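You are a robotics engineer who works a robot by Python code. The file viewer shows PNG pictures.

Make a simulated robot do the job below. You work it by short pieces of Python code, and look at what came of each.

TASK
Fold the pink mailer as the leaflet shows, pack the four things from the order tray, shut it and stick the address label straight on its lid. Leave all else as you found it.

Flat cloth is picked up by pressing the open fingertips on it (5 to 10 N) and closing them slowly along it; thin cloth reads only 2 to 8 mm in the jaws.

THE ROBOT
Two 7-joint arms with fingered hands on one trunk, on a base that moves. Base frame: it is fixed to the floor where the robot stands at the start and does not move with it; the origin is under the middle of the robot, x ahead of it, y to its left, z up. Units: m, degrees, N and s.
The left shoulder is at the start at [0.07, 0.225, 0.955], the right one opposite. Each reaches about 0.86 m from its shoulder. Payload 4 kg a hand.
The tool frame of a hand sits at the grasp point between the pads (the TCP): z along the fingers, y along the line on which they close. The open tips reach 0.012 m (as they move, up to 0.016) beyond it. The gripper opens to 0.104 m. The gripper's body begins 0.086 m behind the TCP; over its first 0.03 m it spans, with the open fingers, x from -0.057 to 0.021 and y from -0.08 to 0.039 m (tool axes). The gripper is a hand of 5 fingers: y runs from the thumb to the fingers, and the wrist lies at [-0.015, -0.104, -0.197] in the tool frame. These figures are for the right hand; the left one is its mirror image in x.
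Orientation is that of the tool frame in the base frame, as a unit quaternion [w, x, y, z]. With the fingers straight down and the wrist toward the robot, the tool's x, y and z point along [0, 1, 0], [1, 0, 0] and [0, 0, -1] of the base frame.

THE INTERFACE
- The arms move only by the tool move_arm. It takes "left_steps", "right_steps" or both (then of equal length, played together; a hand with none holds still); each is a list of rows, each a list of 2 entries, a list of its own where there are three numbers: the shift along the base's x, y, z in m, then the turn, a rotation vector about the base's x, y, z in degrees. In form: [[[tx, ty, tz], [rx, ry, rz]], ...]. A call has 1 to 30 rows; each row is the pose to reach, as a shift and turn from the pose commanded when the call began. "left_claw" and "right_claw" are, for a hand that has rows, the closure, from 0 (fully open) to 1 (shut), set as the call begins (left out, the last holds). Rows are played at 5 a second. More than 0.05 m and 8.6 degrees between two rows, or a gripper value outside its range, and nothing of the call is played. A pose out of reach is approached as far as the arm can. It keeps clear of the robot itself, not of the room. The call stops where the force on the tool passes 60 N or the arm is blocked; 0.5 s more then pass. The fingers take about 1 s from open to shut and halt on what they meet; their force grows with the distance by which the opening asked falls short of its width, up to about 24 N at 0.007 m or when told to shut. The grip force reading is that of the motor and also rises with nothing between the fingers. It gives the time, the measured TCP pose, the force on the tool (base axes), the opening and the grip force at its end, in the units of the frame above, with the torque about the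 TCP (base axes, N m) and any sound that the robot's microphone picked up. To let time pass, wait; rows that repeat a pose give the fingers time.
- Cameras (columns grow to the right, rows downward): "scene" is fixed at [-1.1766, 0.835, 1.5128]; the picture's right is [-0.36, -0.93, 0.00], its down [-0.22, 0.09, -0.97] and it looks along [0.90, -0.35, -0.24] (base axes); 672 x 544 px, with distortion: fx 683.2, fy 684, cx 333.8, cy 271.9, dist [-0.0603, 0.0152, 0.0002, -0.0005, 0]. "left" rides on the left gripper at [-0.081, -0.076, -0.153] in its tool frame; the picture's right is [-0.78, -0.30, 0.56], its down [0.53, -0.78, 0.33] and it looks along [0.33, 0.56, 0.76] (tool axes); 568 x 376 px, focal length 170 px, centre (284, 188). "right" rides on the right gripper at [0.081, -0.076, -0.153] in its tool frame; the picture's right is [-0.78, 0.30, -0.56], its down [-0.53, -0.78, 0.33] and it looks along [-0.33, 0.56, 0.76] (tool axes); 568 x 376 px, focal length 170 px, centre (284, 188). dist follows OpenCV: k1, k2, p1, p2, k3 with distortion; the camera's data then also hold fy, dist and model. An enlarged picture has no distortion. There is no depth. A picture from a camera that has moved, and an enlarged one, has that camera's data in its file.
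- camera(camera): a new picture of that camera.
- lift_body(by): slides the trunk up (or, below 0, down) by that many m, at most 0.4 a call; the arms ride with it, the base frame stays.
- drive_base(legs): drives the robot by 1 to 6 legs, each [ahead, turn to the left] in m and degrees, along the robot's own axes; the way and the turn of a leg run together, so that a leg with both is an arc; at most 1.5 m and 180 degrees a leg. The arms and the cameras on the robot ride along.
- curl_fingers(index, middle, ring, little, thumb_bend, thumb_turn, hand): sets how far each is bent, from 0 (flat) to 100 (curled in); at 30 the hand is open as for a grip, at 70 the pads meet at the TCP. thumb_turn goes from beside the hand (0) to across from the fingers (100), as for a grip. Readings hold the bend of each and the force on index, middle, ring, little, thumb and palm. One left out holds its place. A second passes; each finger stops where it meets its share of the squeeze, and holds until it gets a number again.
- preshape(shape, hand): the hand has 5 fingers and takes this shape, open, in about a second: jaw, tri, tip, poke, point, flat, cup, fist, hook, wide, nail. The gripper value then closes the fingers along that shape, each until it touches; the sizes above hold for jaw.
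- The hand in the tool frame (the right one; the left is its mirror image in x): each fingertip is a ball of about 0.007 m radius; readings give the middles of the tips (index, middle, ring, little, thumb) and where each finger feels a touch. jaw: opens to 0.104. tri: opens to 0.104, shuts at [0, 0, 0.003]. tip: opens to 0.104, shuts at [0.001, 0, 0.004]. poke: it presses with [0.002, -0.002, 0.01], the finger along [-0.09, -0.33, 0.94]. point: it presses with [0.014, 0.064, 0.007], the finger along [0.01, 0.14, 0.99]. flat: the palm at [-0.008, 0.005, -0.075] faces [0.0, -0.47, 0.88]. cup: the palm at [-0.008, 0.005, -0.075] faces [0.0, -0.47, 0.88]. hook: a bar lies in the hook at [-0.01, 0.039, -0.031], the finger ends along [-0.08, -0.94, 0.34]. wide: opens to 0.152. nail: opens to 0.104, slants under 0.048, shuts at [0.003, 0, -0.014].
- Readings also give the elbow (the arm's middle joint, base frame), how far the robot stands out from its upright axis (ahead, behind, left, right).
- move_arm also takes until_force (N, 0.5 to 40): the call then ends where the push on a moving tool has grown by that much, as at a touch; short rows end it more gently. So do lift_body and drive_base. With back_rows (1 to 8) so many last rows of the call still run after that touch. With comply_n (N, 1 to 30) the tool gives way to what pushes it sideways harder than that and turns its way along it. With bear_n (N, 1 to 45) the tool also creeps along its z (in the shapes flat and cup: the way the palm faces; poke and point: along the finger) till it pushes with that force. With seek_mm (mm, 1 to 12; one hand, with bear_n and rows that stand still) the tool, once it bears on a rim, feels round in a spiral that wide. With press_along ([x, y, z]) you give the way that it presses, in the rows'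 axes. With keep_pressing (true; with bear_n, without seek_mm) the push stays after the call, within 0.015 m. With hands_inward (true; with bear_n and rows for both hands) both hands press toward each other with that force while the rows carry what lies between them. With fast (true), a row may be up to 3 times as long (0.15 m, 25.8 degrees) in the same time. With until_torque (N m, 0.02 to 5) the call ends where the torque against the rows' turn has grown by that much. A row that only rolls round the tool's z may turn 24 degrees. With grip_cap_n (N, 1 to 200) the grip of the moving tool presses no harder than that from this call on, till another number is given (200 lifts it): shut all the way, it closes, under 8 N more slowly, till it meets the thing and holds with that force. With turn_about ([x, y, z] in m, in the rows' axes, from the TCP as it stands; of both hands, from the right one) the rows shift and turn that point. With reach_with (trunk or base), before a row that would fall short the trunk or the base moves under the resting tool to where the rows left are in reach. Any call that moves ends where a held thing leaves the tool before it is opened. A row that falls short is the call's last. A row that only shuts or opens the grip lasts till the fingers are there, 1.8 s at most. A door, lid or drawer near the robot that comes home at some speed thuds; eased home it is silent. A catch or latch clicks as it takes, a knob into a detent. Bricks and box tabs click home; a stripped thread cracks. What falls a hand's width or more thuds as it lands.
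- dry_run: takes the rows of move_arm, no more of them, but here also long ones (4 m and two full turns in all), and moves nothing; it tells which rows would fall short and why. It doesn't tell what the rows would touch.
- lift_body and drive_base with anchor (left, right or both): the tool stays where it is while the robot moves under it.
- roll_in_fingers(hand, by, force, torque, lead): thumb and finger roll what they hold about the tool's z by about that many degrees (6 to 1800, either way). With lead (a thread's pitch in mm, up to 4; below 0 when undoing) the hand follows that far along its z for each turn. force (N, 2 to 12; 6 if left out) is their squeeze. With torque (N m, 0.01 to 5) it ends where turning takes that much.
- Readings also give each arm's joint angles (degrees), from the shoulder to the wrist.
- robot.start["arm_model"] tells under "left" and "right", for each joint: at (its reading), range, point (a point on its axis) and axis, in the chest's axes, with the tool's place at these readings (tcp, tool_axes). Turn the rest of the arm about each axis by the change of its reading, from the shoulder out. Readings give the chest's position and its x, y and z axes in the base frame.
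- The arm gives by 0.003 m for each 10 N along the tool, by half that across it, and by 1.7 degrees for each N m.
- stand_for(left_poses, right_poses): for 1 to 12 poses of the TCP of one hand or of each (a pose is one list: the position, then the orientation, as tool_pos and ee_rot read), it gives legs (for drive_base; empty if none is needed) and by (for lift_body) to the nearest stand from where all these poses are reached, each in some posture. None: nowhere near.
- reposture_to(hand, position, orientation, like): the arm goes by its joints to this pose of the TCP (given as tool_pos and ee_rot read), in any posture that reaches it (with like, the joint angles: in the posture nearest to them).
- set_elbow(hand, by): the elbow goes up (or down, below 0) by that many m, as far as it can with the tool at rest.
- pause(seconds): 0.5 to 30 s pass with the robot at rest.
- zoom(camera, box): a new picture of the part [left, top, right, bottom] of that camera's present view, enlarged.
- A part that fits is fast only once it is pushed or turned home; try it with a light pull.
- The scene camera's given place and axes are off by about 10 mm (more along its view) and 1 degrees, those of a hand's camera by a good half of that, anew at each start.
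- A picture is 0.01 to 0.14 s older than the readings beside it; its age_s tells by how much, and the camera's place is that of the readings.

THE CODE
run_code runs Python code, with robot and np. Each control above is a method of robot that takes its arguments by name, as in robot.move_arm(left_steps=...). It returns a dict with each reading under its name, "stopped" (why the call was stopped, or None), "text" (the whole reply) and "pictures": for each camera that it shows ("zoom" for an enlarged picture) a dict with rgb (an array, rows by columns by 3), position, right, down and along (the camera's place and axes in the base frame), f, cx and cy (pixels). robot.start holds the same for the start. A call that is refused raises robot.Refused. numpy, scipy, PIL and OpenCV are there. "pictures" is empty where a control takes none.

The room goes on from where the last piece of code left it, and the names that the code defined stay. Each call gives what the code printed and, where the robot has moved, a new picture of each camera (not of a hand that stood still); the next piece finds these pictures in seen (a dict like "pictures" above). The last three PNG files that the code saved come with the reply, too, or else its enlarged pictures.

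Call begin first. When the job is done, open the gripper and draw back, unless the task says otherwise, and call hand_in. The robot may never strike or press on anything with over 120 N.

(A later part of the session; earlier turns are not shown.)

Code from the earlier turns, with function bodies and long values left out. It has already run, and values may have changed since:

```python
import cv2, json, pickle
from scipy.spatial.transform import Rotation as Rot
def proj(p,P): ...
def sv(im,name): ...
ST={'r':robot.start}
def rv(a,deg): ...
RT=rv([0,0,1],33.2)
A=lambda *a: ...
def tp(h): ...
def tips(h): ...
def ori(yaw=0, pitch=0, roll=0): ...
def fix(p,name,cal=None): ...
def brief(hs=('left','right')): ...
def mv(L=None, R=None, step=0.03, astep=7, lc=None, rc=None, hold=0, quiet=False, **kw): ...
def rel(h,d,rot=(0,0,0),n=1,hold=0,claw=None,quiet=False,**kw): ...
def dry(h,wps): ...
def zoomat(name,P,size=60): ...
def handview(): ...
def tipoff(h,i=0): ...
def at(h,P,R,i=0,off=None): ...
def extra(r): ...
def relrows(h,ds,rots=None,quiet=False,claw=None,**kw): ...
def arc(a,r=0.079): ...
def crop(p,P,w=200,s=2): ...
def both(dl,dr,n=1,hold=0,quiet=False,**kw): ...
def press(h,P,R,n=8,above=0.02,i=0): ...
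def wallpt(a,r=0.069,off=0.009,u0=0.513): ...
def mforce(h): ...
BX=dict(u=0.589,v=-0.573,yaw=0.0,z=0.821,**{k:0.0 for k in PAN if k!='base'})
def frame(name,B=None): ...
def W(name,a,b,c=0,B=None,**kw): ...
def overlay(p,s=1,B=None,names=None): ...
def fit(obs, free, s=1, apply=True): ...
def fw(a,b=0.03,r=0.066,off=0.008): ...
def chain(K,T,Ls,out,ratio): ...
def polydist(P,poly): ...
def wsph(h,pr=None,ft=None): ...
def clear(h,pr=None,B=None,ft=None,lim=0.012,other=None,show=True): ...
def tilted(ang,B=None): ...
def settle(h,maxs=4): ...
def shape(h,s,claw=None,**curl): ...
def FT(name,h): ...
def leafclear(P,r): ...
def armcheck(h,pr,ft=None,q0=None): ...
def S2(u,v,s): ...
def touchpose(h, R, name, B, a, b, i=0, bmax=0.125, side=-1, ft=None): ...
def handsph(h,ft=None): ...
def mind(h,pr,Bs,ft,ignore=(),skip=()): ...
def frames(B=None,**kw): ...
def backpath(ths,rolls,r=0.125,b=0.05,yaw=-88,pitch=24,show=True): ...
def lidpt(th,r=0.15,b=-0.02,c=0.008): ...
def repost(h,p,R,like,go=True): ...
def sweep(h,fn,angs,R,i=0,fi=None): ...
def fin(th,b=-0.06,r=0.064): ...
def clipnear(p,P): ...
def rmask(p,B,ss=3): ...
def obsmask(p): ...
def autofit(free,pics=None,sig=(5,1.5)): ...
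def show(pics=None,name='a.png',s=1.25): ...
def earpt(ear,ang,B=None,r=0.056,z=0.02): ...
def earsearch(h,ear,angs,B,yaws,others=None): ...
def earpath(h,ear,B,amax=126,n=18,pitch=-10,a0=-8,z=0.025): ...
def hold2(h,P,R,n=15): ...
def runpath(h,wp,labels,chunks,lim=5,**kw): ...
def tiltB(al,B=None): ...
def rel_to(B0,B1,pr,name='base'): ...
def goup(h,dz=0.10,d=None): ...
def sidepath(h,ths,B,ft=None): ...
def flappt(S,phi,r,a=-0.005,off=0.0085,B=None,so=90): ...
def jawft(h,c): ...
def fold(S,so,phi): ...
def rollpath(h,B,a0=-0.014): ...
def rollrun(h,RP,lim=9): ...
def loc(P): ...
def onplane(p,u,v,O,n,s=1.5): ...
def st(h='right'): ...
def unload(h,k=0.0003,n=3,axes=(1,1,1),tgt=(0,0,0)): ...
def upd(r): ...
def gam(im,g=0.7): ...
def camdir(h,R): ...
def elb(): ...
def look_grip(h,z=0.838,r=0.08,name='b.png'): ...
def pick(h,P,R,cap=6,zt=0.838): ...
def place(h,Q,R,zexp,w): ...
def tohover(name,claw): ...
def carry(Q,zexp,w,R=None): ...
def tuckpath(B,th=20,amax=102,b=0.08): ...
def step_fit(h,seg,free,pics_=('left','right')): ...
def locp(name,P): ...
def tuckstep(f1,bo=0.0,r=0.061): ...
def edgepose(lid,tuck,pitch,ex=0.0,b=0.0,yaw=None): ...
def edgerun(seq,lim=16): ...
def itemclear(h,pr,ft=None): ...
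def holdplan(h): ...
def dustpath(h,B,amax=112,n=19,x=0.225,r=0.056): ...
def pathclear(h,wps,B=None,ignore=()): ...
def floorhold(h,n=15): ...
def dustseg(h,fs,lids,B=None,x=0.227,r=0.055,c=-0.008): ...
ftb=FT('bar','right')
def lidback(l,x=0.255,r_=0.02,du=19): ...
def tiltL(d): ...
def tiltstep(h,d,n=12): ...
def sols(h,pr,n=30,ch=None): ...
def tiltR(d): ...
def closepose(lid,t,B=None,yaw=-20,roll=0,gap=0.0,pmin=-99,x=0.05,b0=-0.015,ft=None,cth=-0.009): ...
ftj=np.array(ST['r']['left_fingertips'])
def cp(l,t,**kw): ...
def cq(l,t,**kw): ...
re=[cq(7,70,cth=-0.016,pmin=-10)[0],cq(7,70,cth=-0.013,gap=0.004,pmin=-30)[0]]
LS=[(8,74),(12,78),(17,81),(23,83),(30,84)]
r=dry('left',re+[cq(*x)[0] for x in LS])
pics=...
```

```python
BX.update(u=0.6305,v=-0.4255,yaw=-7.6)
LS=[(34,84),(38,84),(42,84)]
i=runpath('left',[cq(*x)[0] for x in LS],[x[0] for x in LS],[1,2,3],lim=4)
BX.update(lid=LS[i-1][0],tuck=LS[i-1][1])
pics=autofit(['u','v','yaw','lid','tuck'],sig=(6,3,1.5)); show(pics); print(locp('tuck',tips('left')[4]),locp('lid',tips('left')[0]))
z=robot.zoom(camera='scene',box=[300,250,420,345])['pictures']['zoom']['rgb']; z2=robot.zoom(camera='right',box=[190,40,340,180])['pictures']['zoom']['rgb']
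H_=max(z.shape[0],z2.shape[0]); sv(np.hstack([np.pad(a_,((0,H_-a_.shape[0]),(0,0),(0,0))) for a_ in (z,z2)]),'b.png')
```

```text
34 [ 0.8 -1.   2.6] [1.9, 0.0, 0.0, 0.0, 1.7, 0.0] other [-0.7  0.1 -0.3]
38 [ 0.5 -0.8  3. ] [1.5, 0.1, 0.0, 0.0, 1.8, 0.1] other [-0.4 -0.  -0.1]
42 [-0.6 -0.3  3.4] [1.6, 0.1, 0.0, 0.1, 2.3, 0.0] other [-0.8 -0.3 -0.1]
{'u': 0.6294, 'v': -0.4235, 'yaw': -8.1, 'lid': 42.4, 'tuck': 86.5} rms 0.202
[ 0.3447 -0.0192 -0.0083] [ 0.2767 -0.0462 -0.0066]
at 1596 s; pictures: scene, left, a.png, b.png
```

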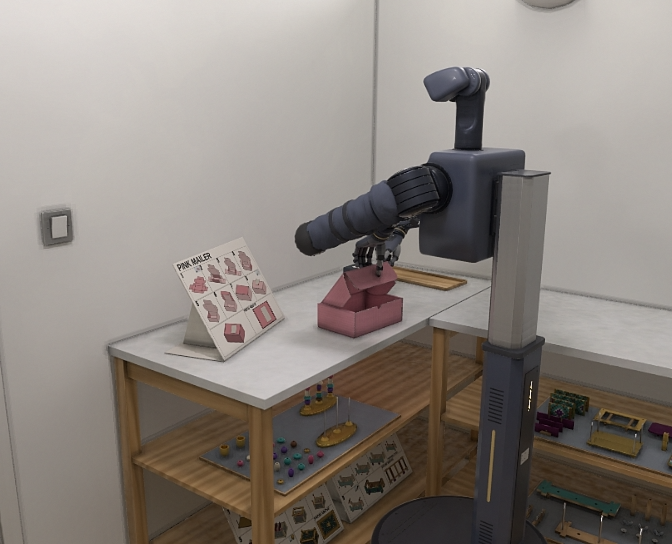

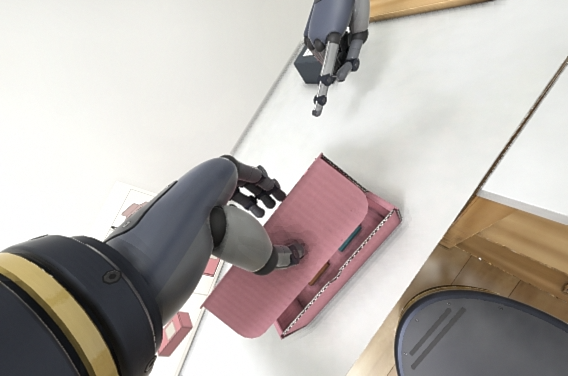

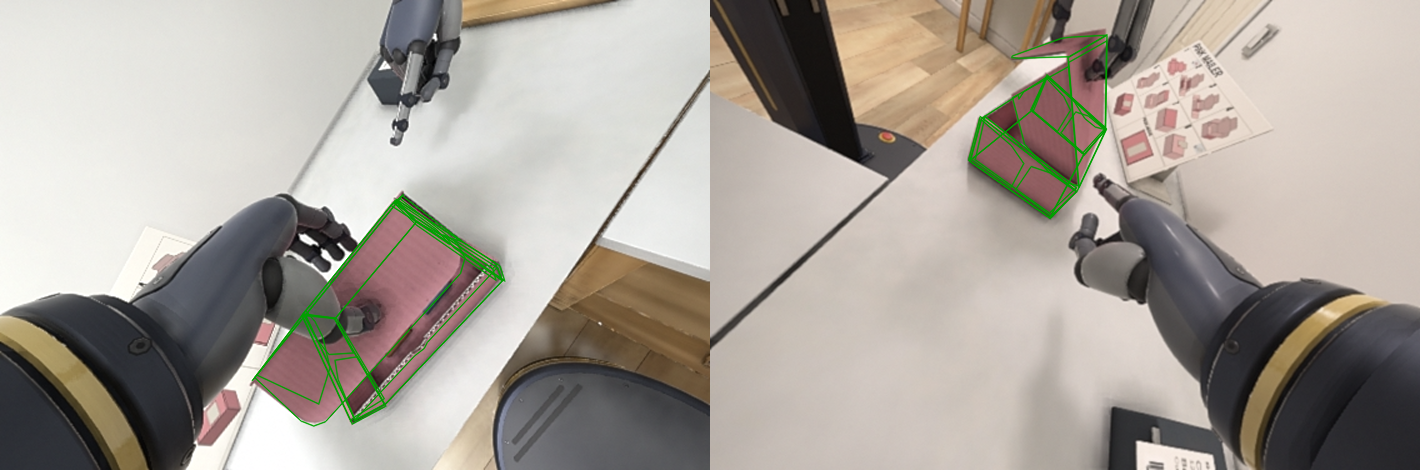

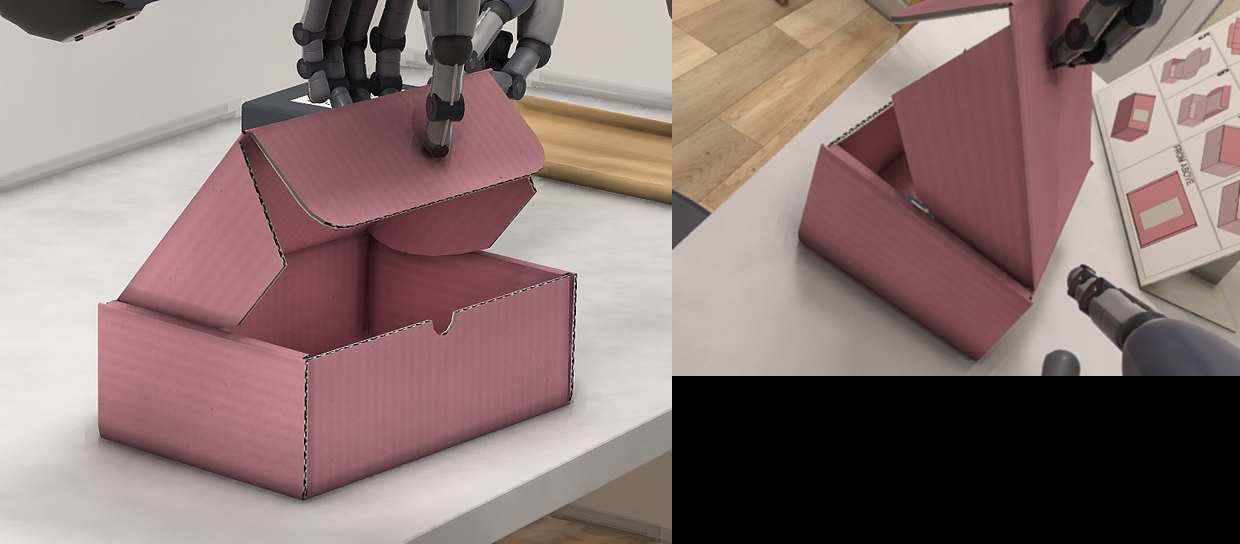

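```python
BX.update(u=0.630,v=-0.4245,yaw=-7.7)
Rbs=ori(99+BX['yaw'],0,8); aax=rv([0,0,1],BX['yaw'])@A(1,0,0); bax=rv([0,0,1],BX['yaw'])@A(0,1,0)
bs=lambda b,gap: at('right',W('back',0.076+0.064,b,-0.009-gap),Rbs,off=ftb[0])
ap=[bs(-0.15,0.012),bs(-0.032,0.010)]
pathclear('right',ap); OL=wsph('left'); clear('right',bs(-0.032,0),other=OL)
for l,t in [(48,106),(63,106),(70,106),(90,95)]:
    pr,p,pg,B=cq(l,t); clear('right',bs(-0.032,0),B,other=wsph('left',pr,ftj))
r=dry('right',ap+[bs(-0.032,0)])
if 'every row' in r['text']:
    mv(R=ap,step=0.010,astep=5,hold=2); elb()
    for k in range(10):
        r=rel('right',-aax*0.0015,hold=1,quiet=True); ff=r['right_finger forces']; print(k,ff,np.round(locp('back',tips('right')[0]),4))
        if max(ff)>0.35: break
    show()
```

```text
r path clearance 0.0106 ('back', 'index_tip') at 16 / 17 leaf 0.218
r back/index_tip:1 back/index:4 lid/index:4 lid/index_tip:4 back/thumb_tip:10 lid/thumb_tip:11 other/index/middle_tip:109
r back/index_tip:1 back/index:4 lid/index:4 lid/index_tip:4 back/thumb_tip:10 lid/thumb_tip:11 other/index/middle_tip:92
r back/index_tip:1 back/index:4 lid/index:4 lid/index_tip:4 back/thumb_tip:10 lid/thumb_tip:11 other/index/middle_tip:98
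r back/index_tip:1 back/index:4 lid/index:4 lid/index_tip:4 back/thumb_tip:10 lid/thumb_tip:11 other/index/middle_tip:99
r back/index_tip:1 back/index:4 lid/index:4 lid/index_tip:4 back/thumb_tip:10 lid/thumb_tip:11 other/index_tip/middle_tip:109
every row is in reach
right fingertips at the last pose, as now bent (base frame): [[0.853, 0.0, 0.884], [0.933, -0.073, 0.911], [0.949, -0.066, 0.915], [0.959, -0.059, 0.917], [0.889, -0.052, 0.893]]
R p [ 0.7333 -0.567   0.8548] z [-0.13 -0.01 -0.99] y [-0.02  1.   -0.  ] F [-0.9  0.1  0.6] ff [0.0, 0.0, 0.0, 0.1, 0.0, 0.0] w 0.0482 q [  68   28 -100   40  134  -69  -97]
elbows [array([ 0.566, -0.081,  1.163]), array([ 0.506, -0.694,  1.194])] chest z 1.3121
0 [0.0, 0.0, 0.0, 0.1, 0.0, 0.1] [ 0.139 -0.032 -0.018]
1 [0.0, 0.0, 0.0, 0.1, 0.1, 0.0] [ 0.1378 -0.0325 -0.0188]
2 [0.0, 0.0, 0.0, 0.0, 0.0, 0.0] [ 0.1383 -0.0319 -0.016 ]
3 [0.1, 0.1, 0.0, 0.1, 0.1, 0.0] [ 0.1384 -0.0313 -0.0147]
4 [0.0, 0.0, 0.0, 0.0, 0.0, 0.1] [ 0.1395 -0.0298 -0.0132]
5 [0.0, 0.1, 0.0, 0.1, 0.0, 0.1] [ 0.139  -0.0303 -0.0107]
6 [0.1, 0.0, 0.0, 0.0, 0.0, 0.1] [ 0.1405 -0.0313 -0.0096]
7 [0.0, 0.1, 0.1, 0.0, 0.0, 0.0] [ 0.1386 -0.0312 -0.0091]
8 [0.0, 0.1, 0.0, 0.1, 0.1, 0.0] [ 0.1398 -0.0315 -0.0072]
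9 [0.1, 0.0, 0.0, 0.0, 0.0, 0.0] [ 0.1378 -0.0318 -0.0053]
at 1606 s; pictures: scene, right, a.png
```

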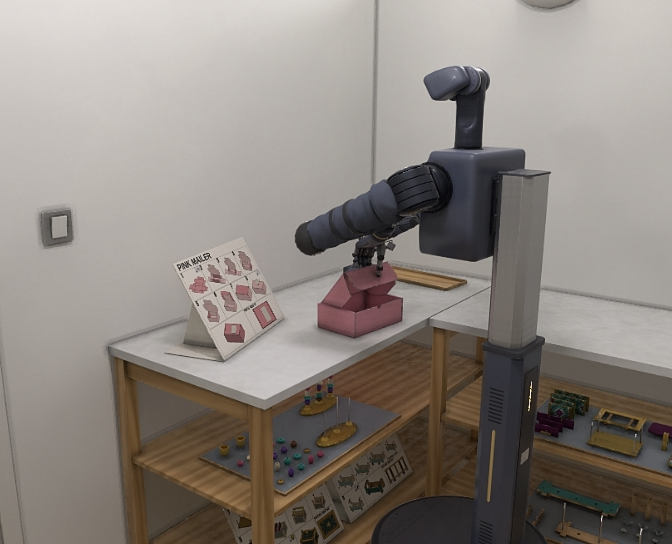

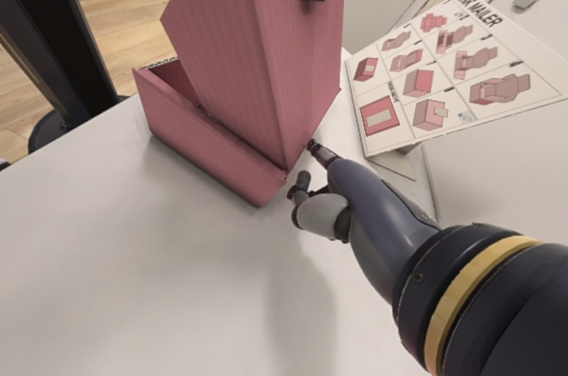

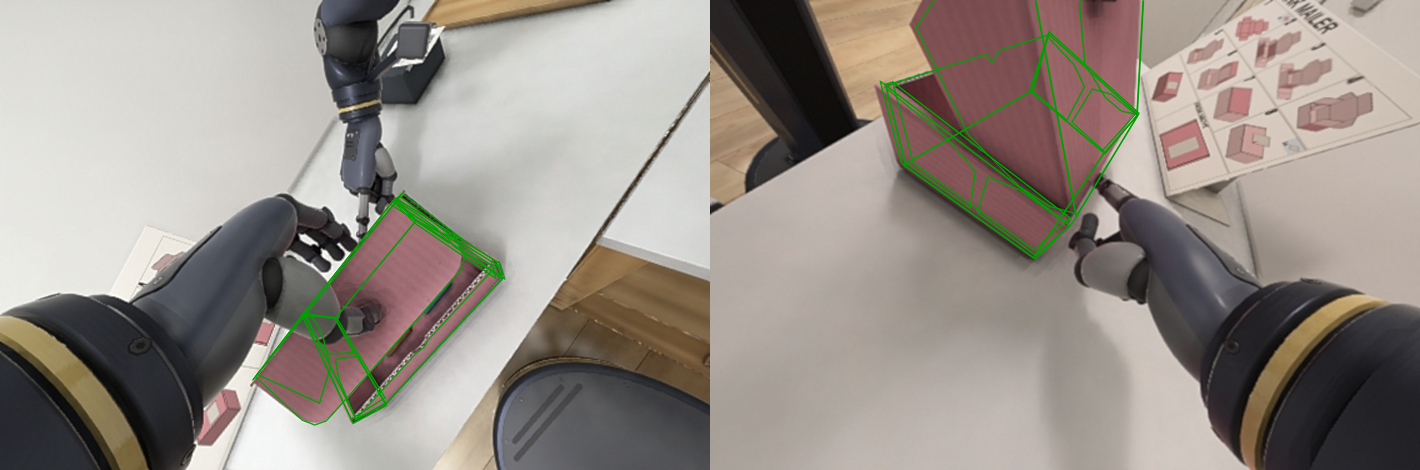

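```python
for k in range(6):
    r=rel('right',-aax*0.0012,hold=1,quiet=True); ff=r['right_finger forces']; print(k,ff,np.round(locp('back',tips('right')[0]),4),r['left_finger forces'])
    if max(ff)>0.35: break
pics=autofit(['u','v','yaw','back','lid','tuck'],sig=(5,2.5,1.2)); show(pics); print(locp('back',tips('right')[0]),locp('tuck',tips('left')[4]),locp('lid',tips('left')[0]))
sv(robot.zoom(camera='scene',box=[300,250,420,345])['pictures']['zoom']['rgb'],'b.png')
```

```text
0 [1.2, 0.0, 0.0, 0.1, 0.0, 0.0] [ 0.1391 -0.0298 -0.0042] [0.9, 0.0, 0.1, 0.0, 2.6, 0.0]
{'u': 0.6308, 'v': -0.425, 'yaw': -7.0, 'back': 91.7, 'lid': 37.8, 'tuck': 91.8} rms 0.208
[ 0.1387 -0.0305 -0.007 ] [ 0.3452 -0.017  -0.0071] [ 0.274  -0.0448 -0.0054]
at 1607 s; pictures: scene, a.png, b.png
```

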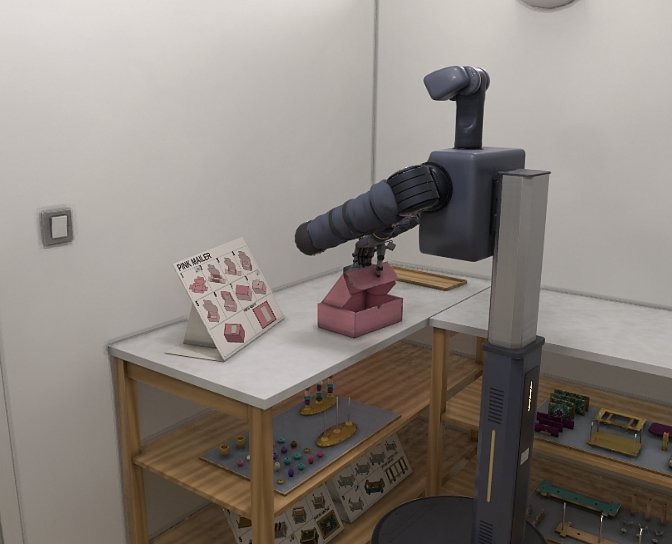

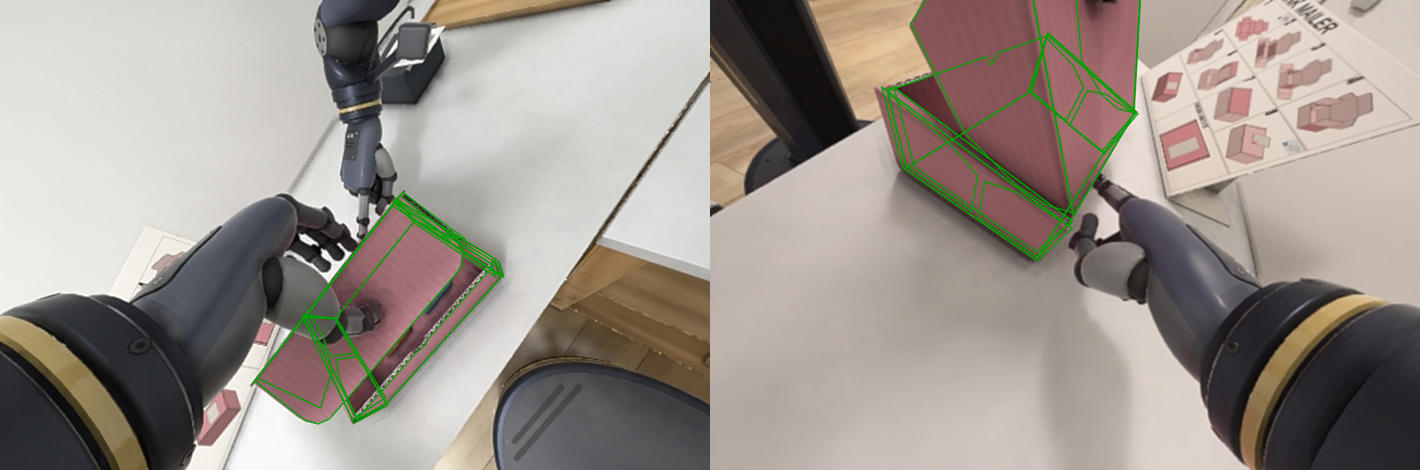

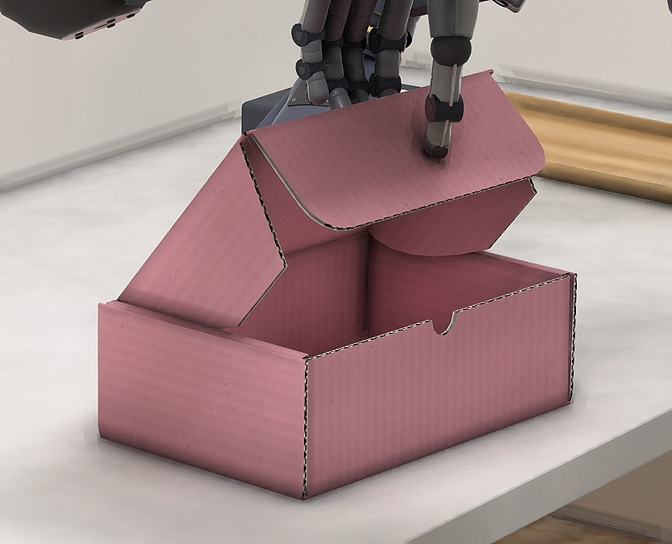

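```python
zs=robot.zoom(camera='scene',box=[305,255,415,344])['pictures']['zoom']; ZS=fix(zs,'scene')
im=cv2.resize(ZS['rgb'].astype(np.uint8),None,fx=2,fy=2,interpolation=cv2.INTER_CUBIC); sv(im,'a.png'); sv(overlay(ZS,1),'b.png')
```

```text
at 1607 s; pictures: a.png, b.png
```

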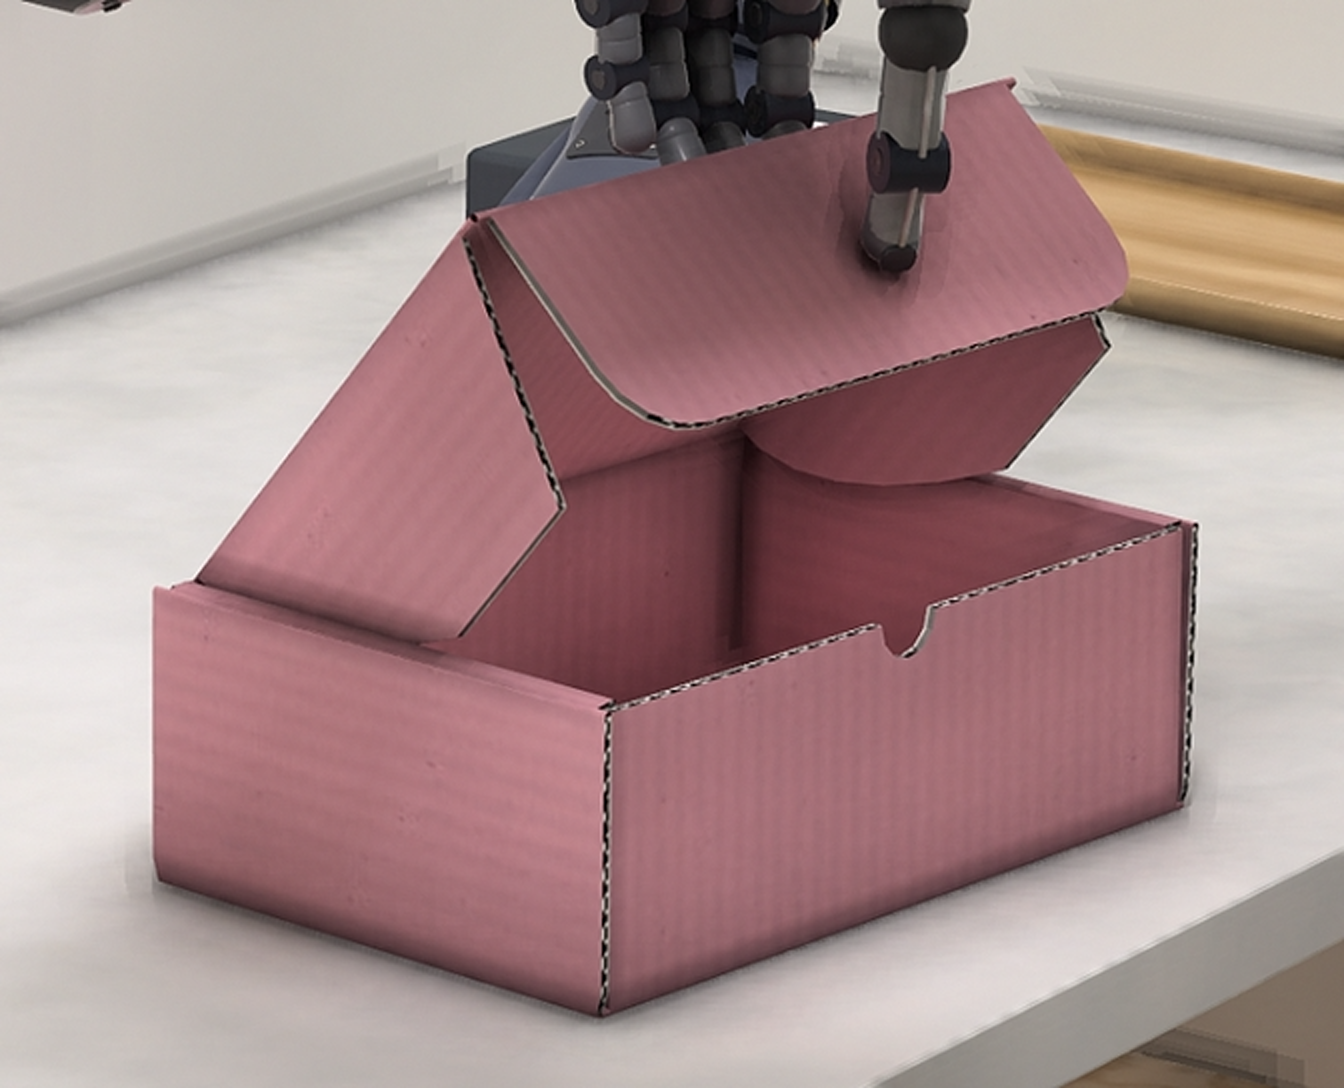

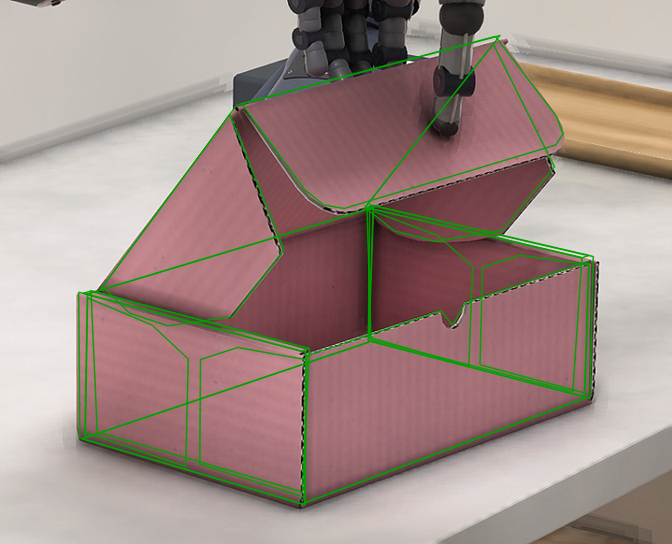

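```python
from scipy.optimize import least_squares
FIXP=[('soL',0.078,0.198,-0.0015,153,588),('base',0.078,0.119,-0.001,156,878),('base',-0.078,0.1175,0,604,1012),('soL',-0.078,0.197,0,608,712),('soR',-0.078,-0.197,0,1195,525),('base',-0.078,-0.1175,0,1186,803),('front',-0.153,-0.1155,0,1178,526)]
MOVP=[('lid',0.304,0.106,0,474,218),('lid',0.304,-0.106,0,1012,82),('duL',0.274,0.176,0,562,508),('duL',0.22,0.176,0,462,636),('duR',0.274,-0.176,0,1107,346),('duR',0.22,-0.176,0,1007,468),('tuck',0.376,0.086,0,700,424),('tuck',0.36,0.102,0,613,392),('tuck',0.376,-0.086,0,1108,308)]
def pfit(pic,pts,free,prior,s=2,B0=None):
    B0=dict(BX if B0 is None else B0); x0=np.array([B0[k] for k in free],float); sg=np.array([prior.get(k,10) for k in free])
    def f(x):
        B=dict(B0); B.update(zip(free,x0+x*sg)); P=np.array([W(n,a,b,c,B) for n,a,b,c,_,_ in pts])
        return np.r_[(((proj(pic,P)+0.5)*s-0.5)-np.array([p[4:] for p in pts])).ravel()/2.5,x]
    r=least_squares(f,np.zeros(len(free))); B=dict(B0); B.update(zip(free,(x0+r.x*sg).tolist()))
    print({k:round(B[k],4 if k in 'uvz' else 1) for k in free}); print(np.round(r.fun[:2*len(pts)].reshape(-1,2)*2.5).astype(int).tolist()); return B
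Bs_=pfit(ZS,FIXP+MOVP,['u','v','z','yaw','back','front','lid','tuck','duL','duR'],dict(u=0.004,v=0.004,z=0.003,yaw=1.5,back=2,front=2))
```

```text
{'u': 0.6311, 'v': -0.4272, 'z': 0.819, 'yaw': -7.7, 'back': 92.4, 'front': 90.5, 'lid': 37.4, 'tuck': 92.4, 'duL': 85.8, 'duR': 89.0}
[[3, -3], [2, 5], [3, 2], [1, -2], [-4, -6], [-2, -1], [0, 2], [3, 0], [-2, -3], [2, 1], [-1, 5], [3, 0], [-1, 4], [-11, 4], [-3, -2], [9, -6]]
at 1607 s; pictures: none, as the robot has not moved
```

```python
BX.update(u=0.6305,v=-0.4255,yaw=-7.5,back=92.0,lid=37.8,tuck=92,duL=86,duR=88)
th=locp('tuck',tips('left')[4]); ix=locp('lid',tips('left')[0]); print(th,ix)
KW=dict(x=th[0]-0.304,b0=th[1],cth=th[2],gap=-ix[2]-0.009)
def cr(l,t,dx=0,**kw): k=dict(KW); k['x']+=dx; k.update(kw); return closepose(l,t,**k)[0]
p_,R_=cr(37.8,92); print(np.round(p_-tp('left')[0],4),np.round(np.degrees(Rot.from_matrix(R_@tp('left')[1].T).as_rotvec()),1))
LS=[(40,96,0.001),(42,100,0.002),(44,104,0.003),(46,108,0.004)]
i=runpath('left',[cr(*x) for x in LS],[x[1] for x in LS],[1,2,3,4],lim=8); print(ST['r']['right_finger forces'])
BX.update(lid=LS[i-1][0],tuck=LS[i-1][1])
def scz(name='b.png',ov=True):
    global ZS
    ZS=fix(robot.zoom(camera='scene',box=[305,255,415,344])['pictures']['zoom'],'scene')
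    sv(cv2.resize(ZS['rgb'].astype(np.uint8),None,fx=2,fy=2,interpolation=cv2.INTER_CUBIC),name)
    if ov: sv(overlay(ZS,1),'c.png')
scz(); show()
```

```text
[ 0.3437 -0.0169 -0.0069] [ 0.2733 -0.0442 -0.0069]
[ 0.0047 -0.0025 -0.0063] [1.2 9.7 0.2]
96 [-2.1  0.4  4.3] [3.3, 0.0, 0.0, 0.1, 3.1, 0.0] other [1.3 0.2 0.1]
100 [-2.   2.6  4.1] [2.7, 0.1, 0.1, 0.0, 3.8, 0.0] other [1.7 0.3 1.1]
104 [-3.2  1.3  4.5] [2.9, 0.0, 0.1, 0.1, 4.1, 0.1] other [ 2.5 -0.3  0. ]
108 [-3.1  1.   3.4] [0.7, 0.0, 0.0, 0.1, 4.3, 0.0] other [ 2.6 -0.1 -1. ]
[1.5, 0.0, 0.0, 0.0, 0.1, 0.0]
at 1612 s; pictures: scene, left, b.png, c.png, a.png
```

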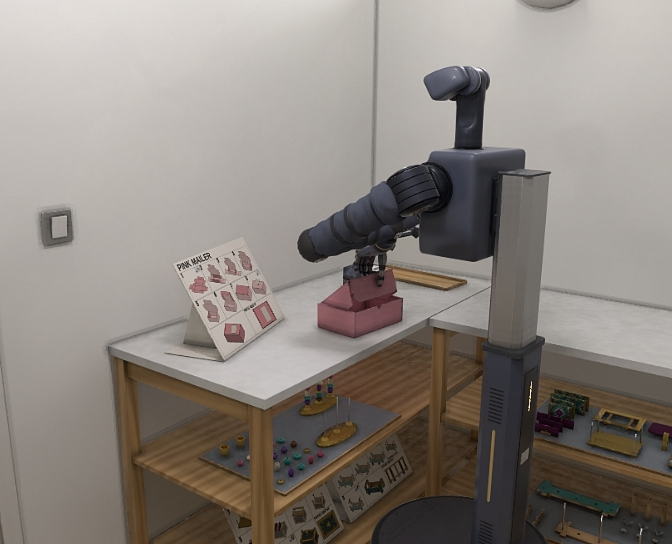

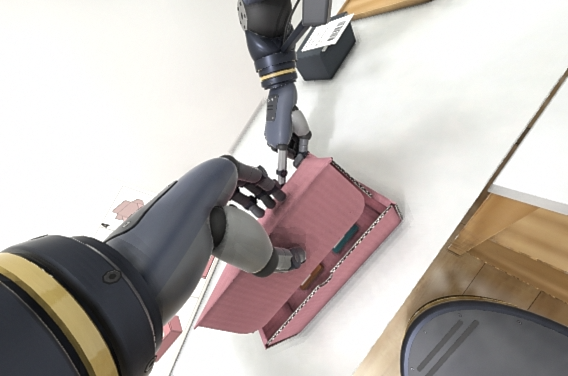

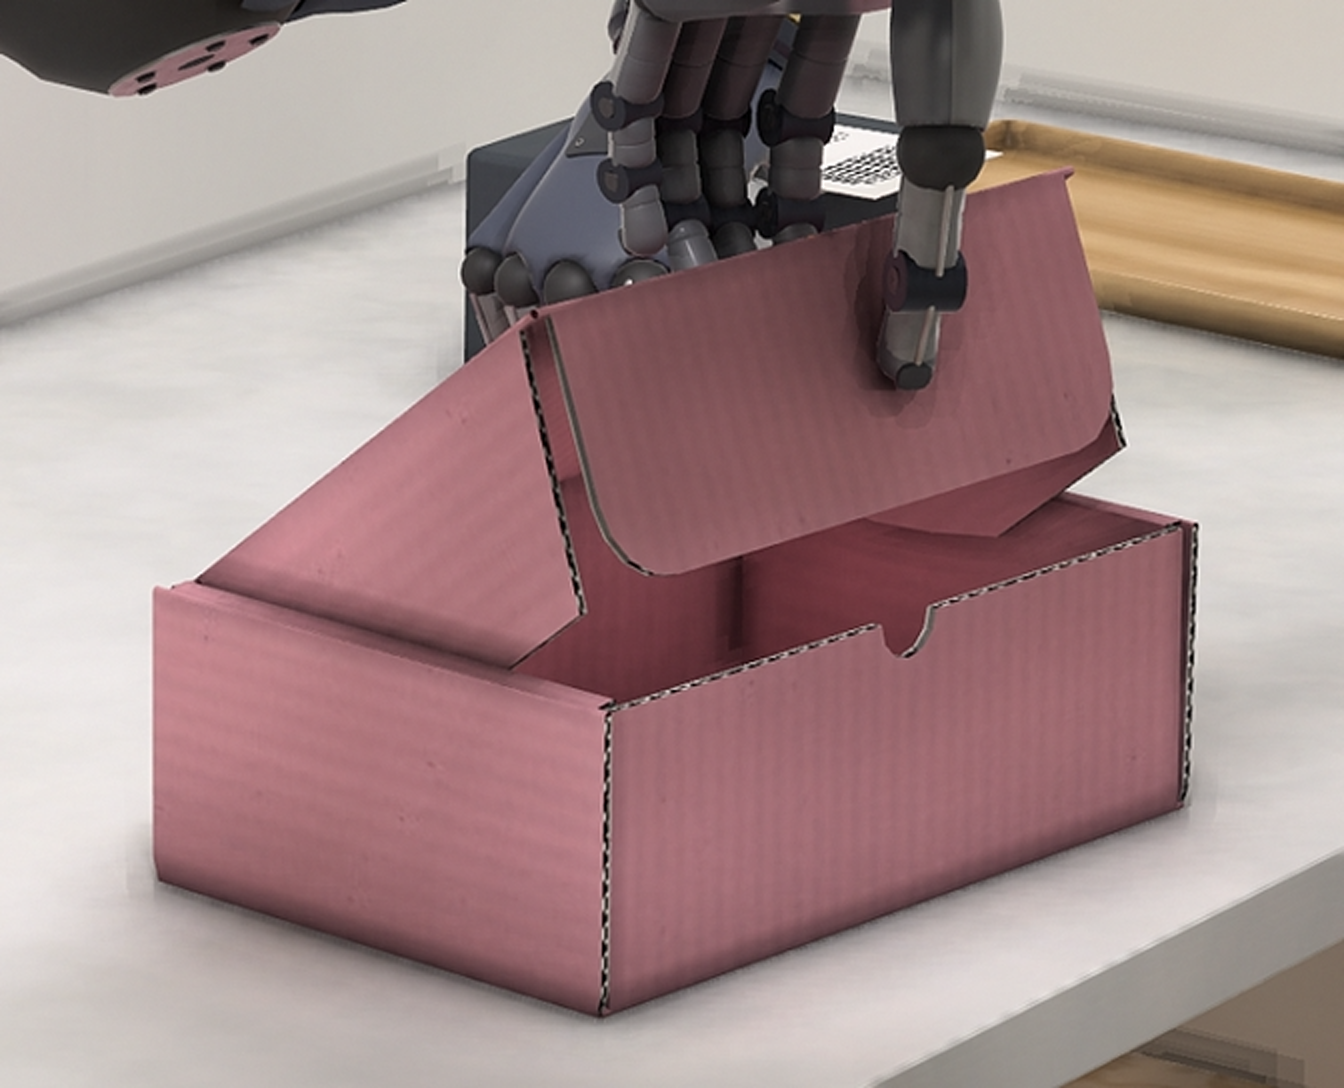

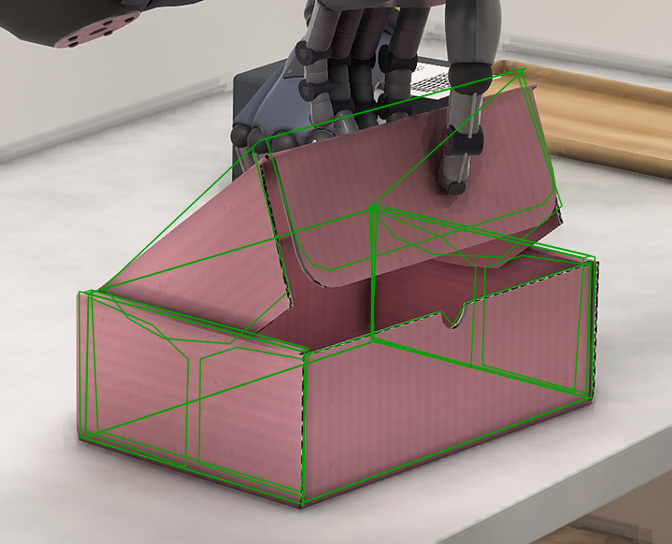

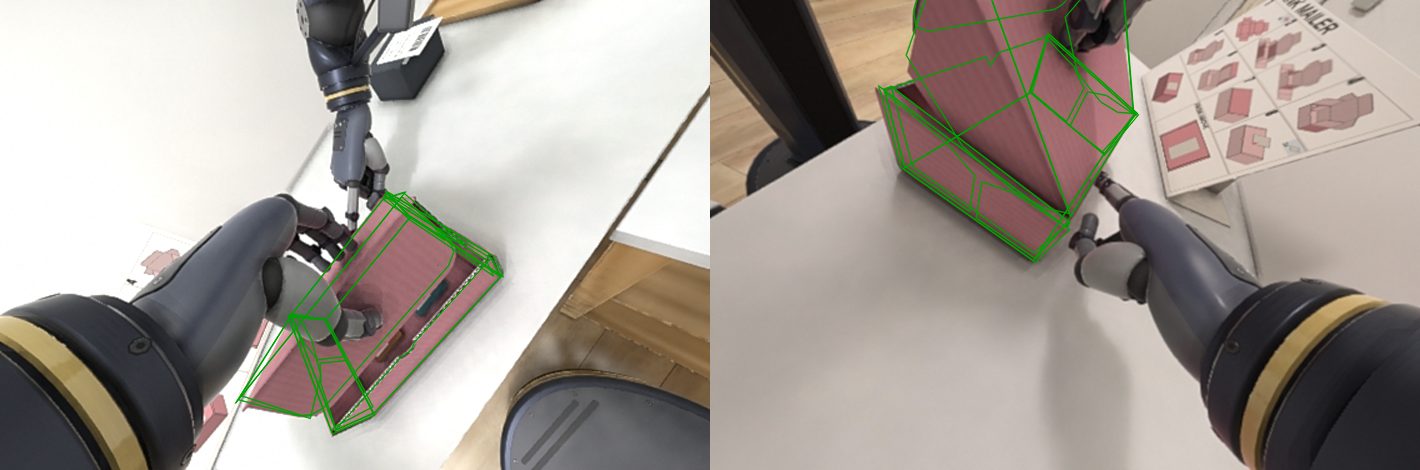

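```python
MOVP=[('lid',0.304,0.106,0,533,315),('lid',0.304,-0.106,0,1072,173),('duL',0.274,0.176,0,583,612),('duR',0.274,-0.176,0,1123,446),('tuck',0.376,0.086,0,668,574),('tuck',0.36,0.102,0,600,520),('tuck',0.376,-0.086,0,1085,445)]
B2=pfit(ZS,FIXP+MOVP,['back','lid','tuck','duL','duR'],dict(back=1),B0=dict(Bs_,lid=50,tuck=106))
def tipinfo(B):
    Rb,tb=frame('base',B); q=lambda P:((P-tb)@Rb)[[0,2]]
    H=q(W('lid',0.155,0,0,B)); T_=q(W('tuck',0.376,0,0,B)); F=q(W('front',-0.153,0,0,B))
    print('hinge',np.round(H,4),'tip',np.round(T_,4),'wall top',np.round(F,4),'d tip %.4f d wall %.4f'%(np.linalg.norm(T_-H),np.linalg.norm(F-H)))
tipinfo(B2)
BX.update(lid=B2['lid']+0.4,tuck=B2['tuck']); th=locp('tuck',tips('left')[4]); print(th,[np.round(locp('lid',t),4) for t in tips('left')[:4]]); brief(['left'])
```

```text
{'back': 92.0, 'lid': 49.0, 'tuck': 108.6, 'duL': 86.3, 'duR': 89.9}
[[3, -3], [2, 5], [3, 2], [1, -2], [-4, -6], [-2, -1], [0, 2], [3, -3], [-5, -6], [1, 2], [0, 0], [-6, 2], [3, 7], [4, -3]]
hinge [0.0732 0.079 ] tip [-0.0677  0.1052] wall top [-0.0753  0.077 ] d tip 0.1433 d wall 0.1485
[ 0.3371 -0.0178 -0.0072] [array([ 0.2549, -0.0453, -0.0083]), array([ 0.2504, -0.0299, -0.0126]), array([ 0.2518, -0.0128, -0.0155]), array([ 0.2553,  0.0013, -0.0309])]
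L p [ 0.6012 -0.4516  0.9705] z [ 0.08 -0.01 -1.  ] y [ 0.88 -0.46  0.08] F [-3.   1.   3.4] ff [0.7, 0.0, 0.0, 0.1, 4.3, 0.0] w 0.0522 q [ 60   8 -91 108  19 -85  76]
at 1612 s; pictures: none, as the robot has not moved
```

```python
def swing(h,d,n=None,shift=(0,0,0),hold=2,**kw):
    p,R=tp(h); Hh=W('lid',0.155,0,0); bax=rv([0,0,1],BX['yaw'])@A(0,1,0); n=n or int(np.ceil(abs(d)/1.5)); rows=[]
    for i in range(1,n+1):
        dd=-d*i/n; Q=rv(bax,dd); rows.append([(RT@(Hh+Q@(p-Hh)-p+np.array(shift)*i/n)).tolist(),(RT@bax*dd).tolist()])
    r=upd(robot.move_arm(**{h+'_steps':rows+[rows[-1]]*hold},**kw)); extra(r)
    if r['stopped']: print('STOPPED',r['stopped'])
    BX['lid']+=d
    print(round(BX['lid'],1),np.round(mforce(h),1),r['left_finger forces'],r['right_finger forces'])
swing('left',5); swing('left',4.5)
scz()
```

```text
54.4 [-2.6 -0.3  2.7] [0.8, 0.1, 0.0, 0.0, 3.4, 0.0] [1.8, 0.1, 0.1, 0.1, 0.1, 0.1]
58.9 [-2.5  0.   2.2] [1.1, 0.0, 0.0, 0.0, 3.4, 0.1] [1.8, 0.0, 0.1, 0.0, 0.0, 0.0]
at 1614 s; pictures: scene, left, b.png, c.png
```

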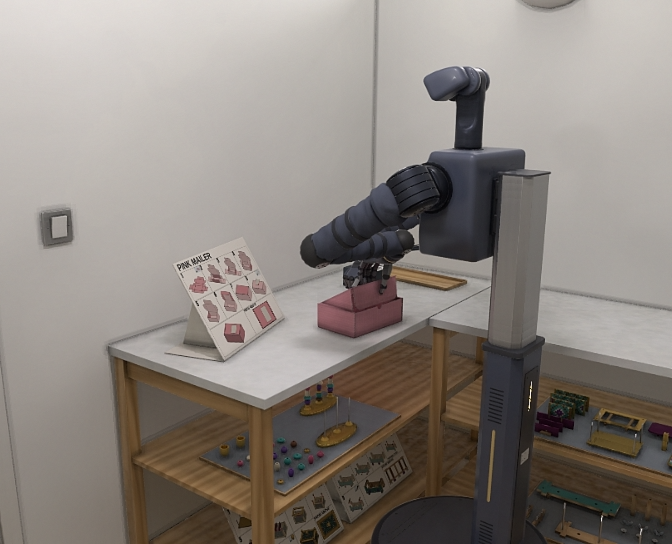

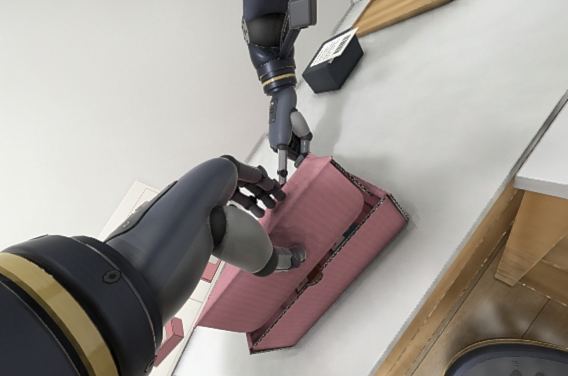

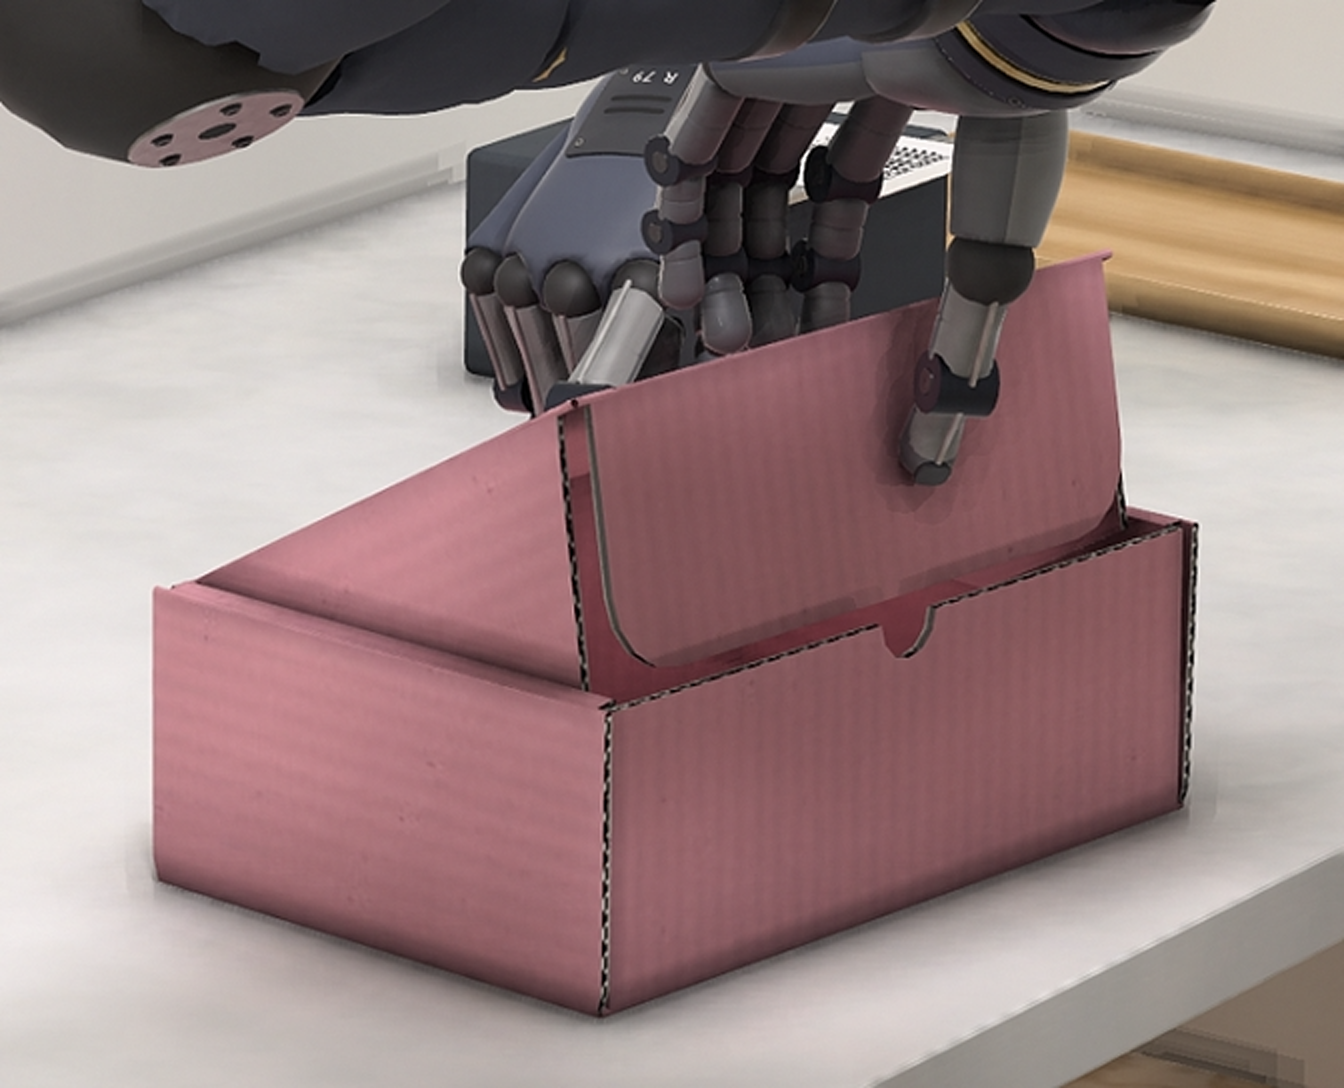

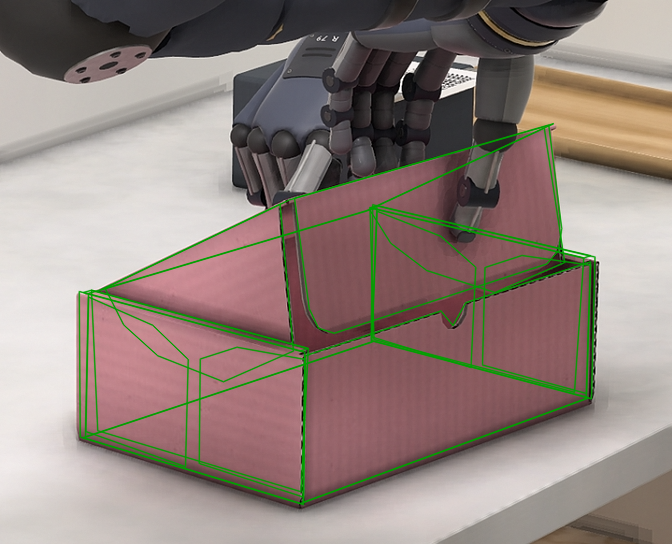

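```python
for k in range(3):
    swing('left',2.4)
    if np.linalg.norm(mforce('left'))>6.5: print('halt'); break
scz(ov=False)
```

```text
61.3 [-3.  -0.2  3.1] [1.0, 0.0, 0.1, 0.0, 3.9, 0.0] [1.7, 0.1, 0.0, 0.0, 0.0, 0.1]
63.7 [-3.6  0.6  1.7] [1.2, 0.1, 0.0, 0.1, 3.8, 0.0] [1.9, 0.0, 0.0, 0.0, 0.0, 0.0]
66.1 [-2.3  1.3  2. ] [1.2, 0.0, 0.0, 0.1, 3.5, 0.0] [1.9, 0.1, 0.0, 0.0, 0.0, 0.1]
at 1617 s; pictures: scene, left, b.png
```

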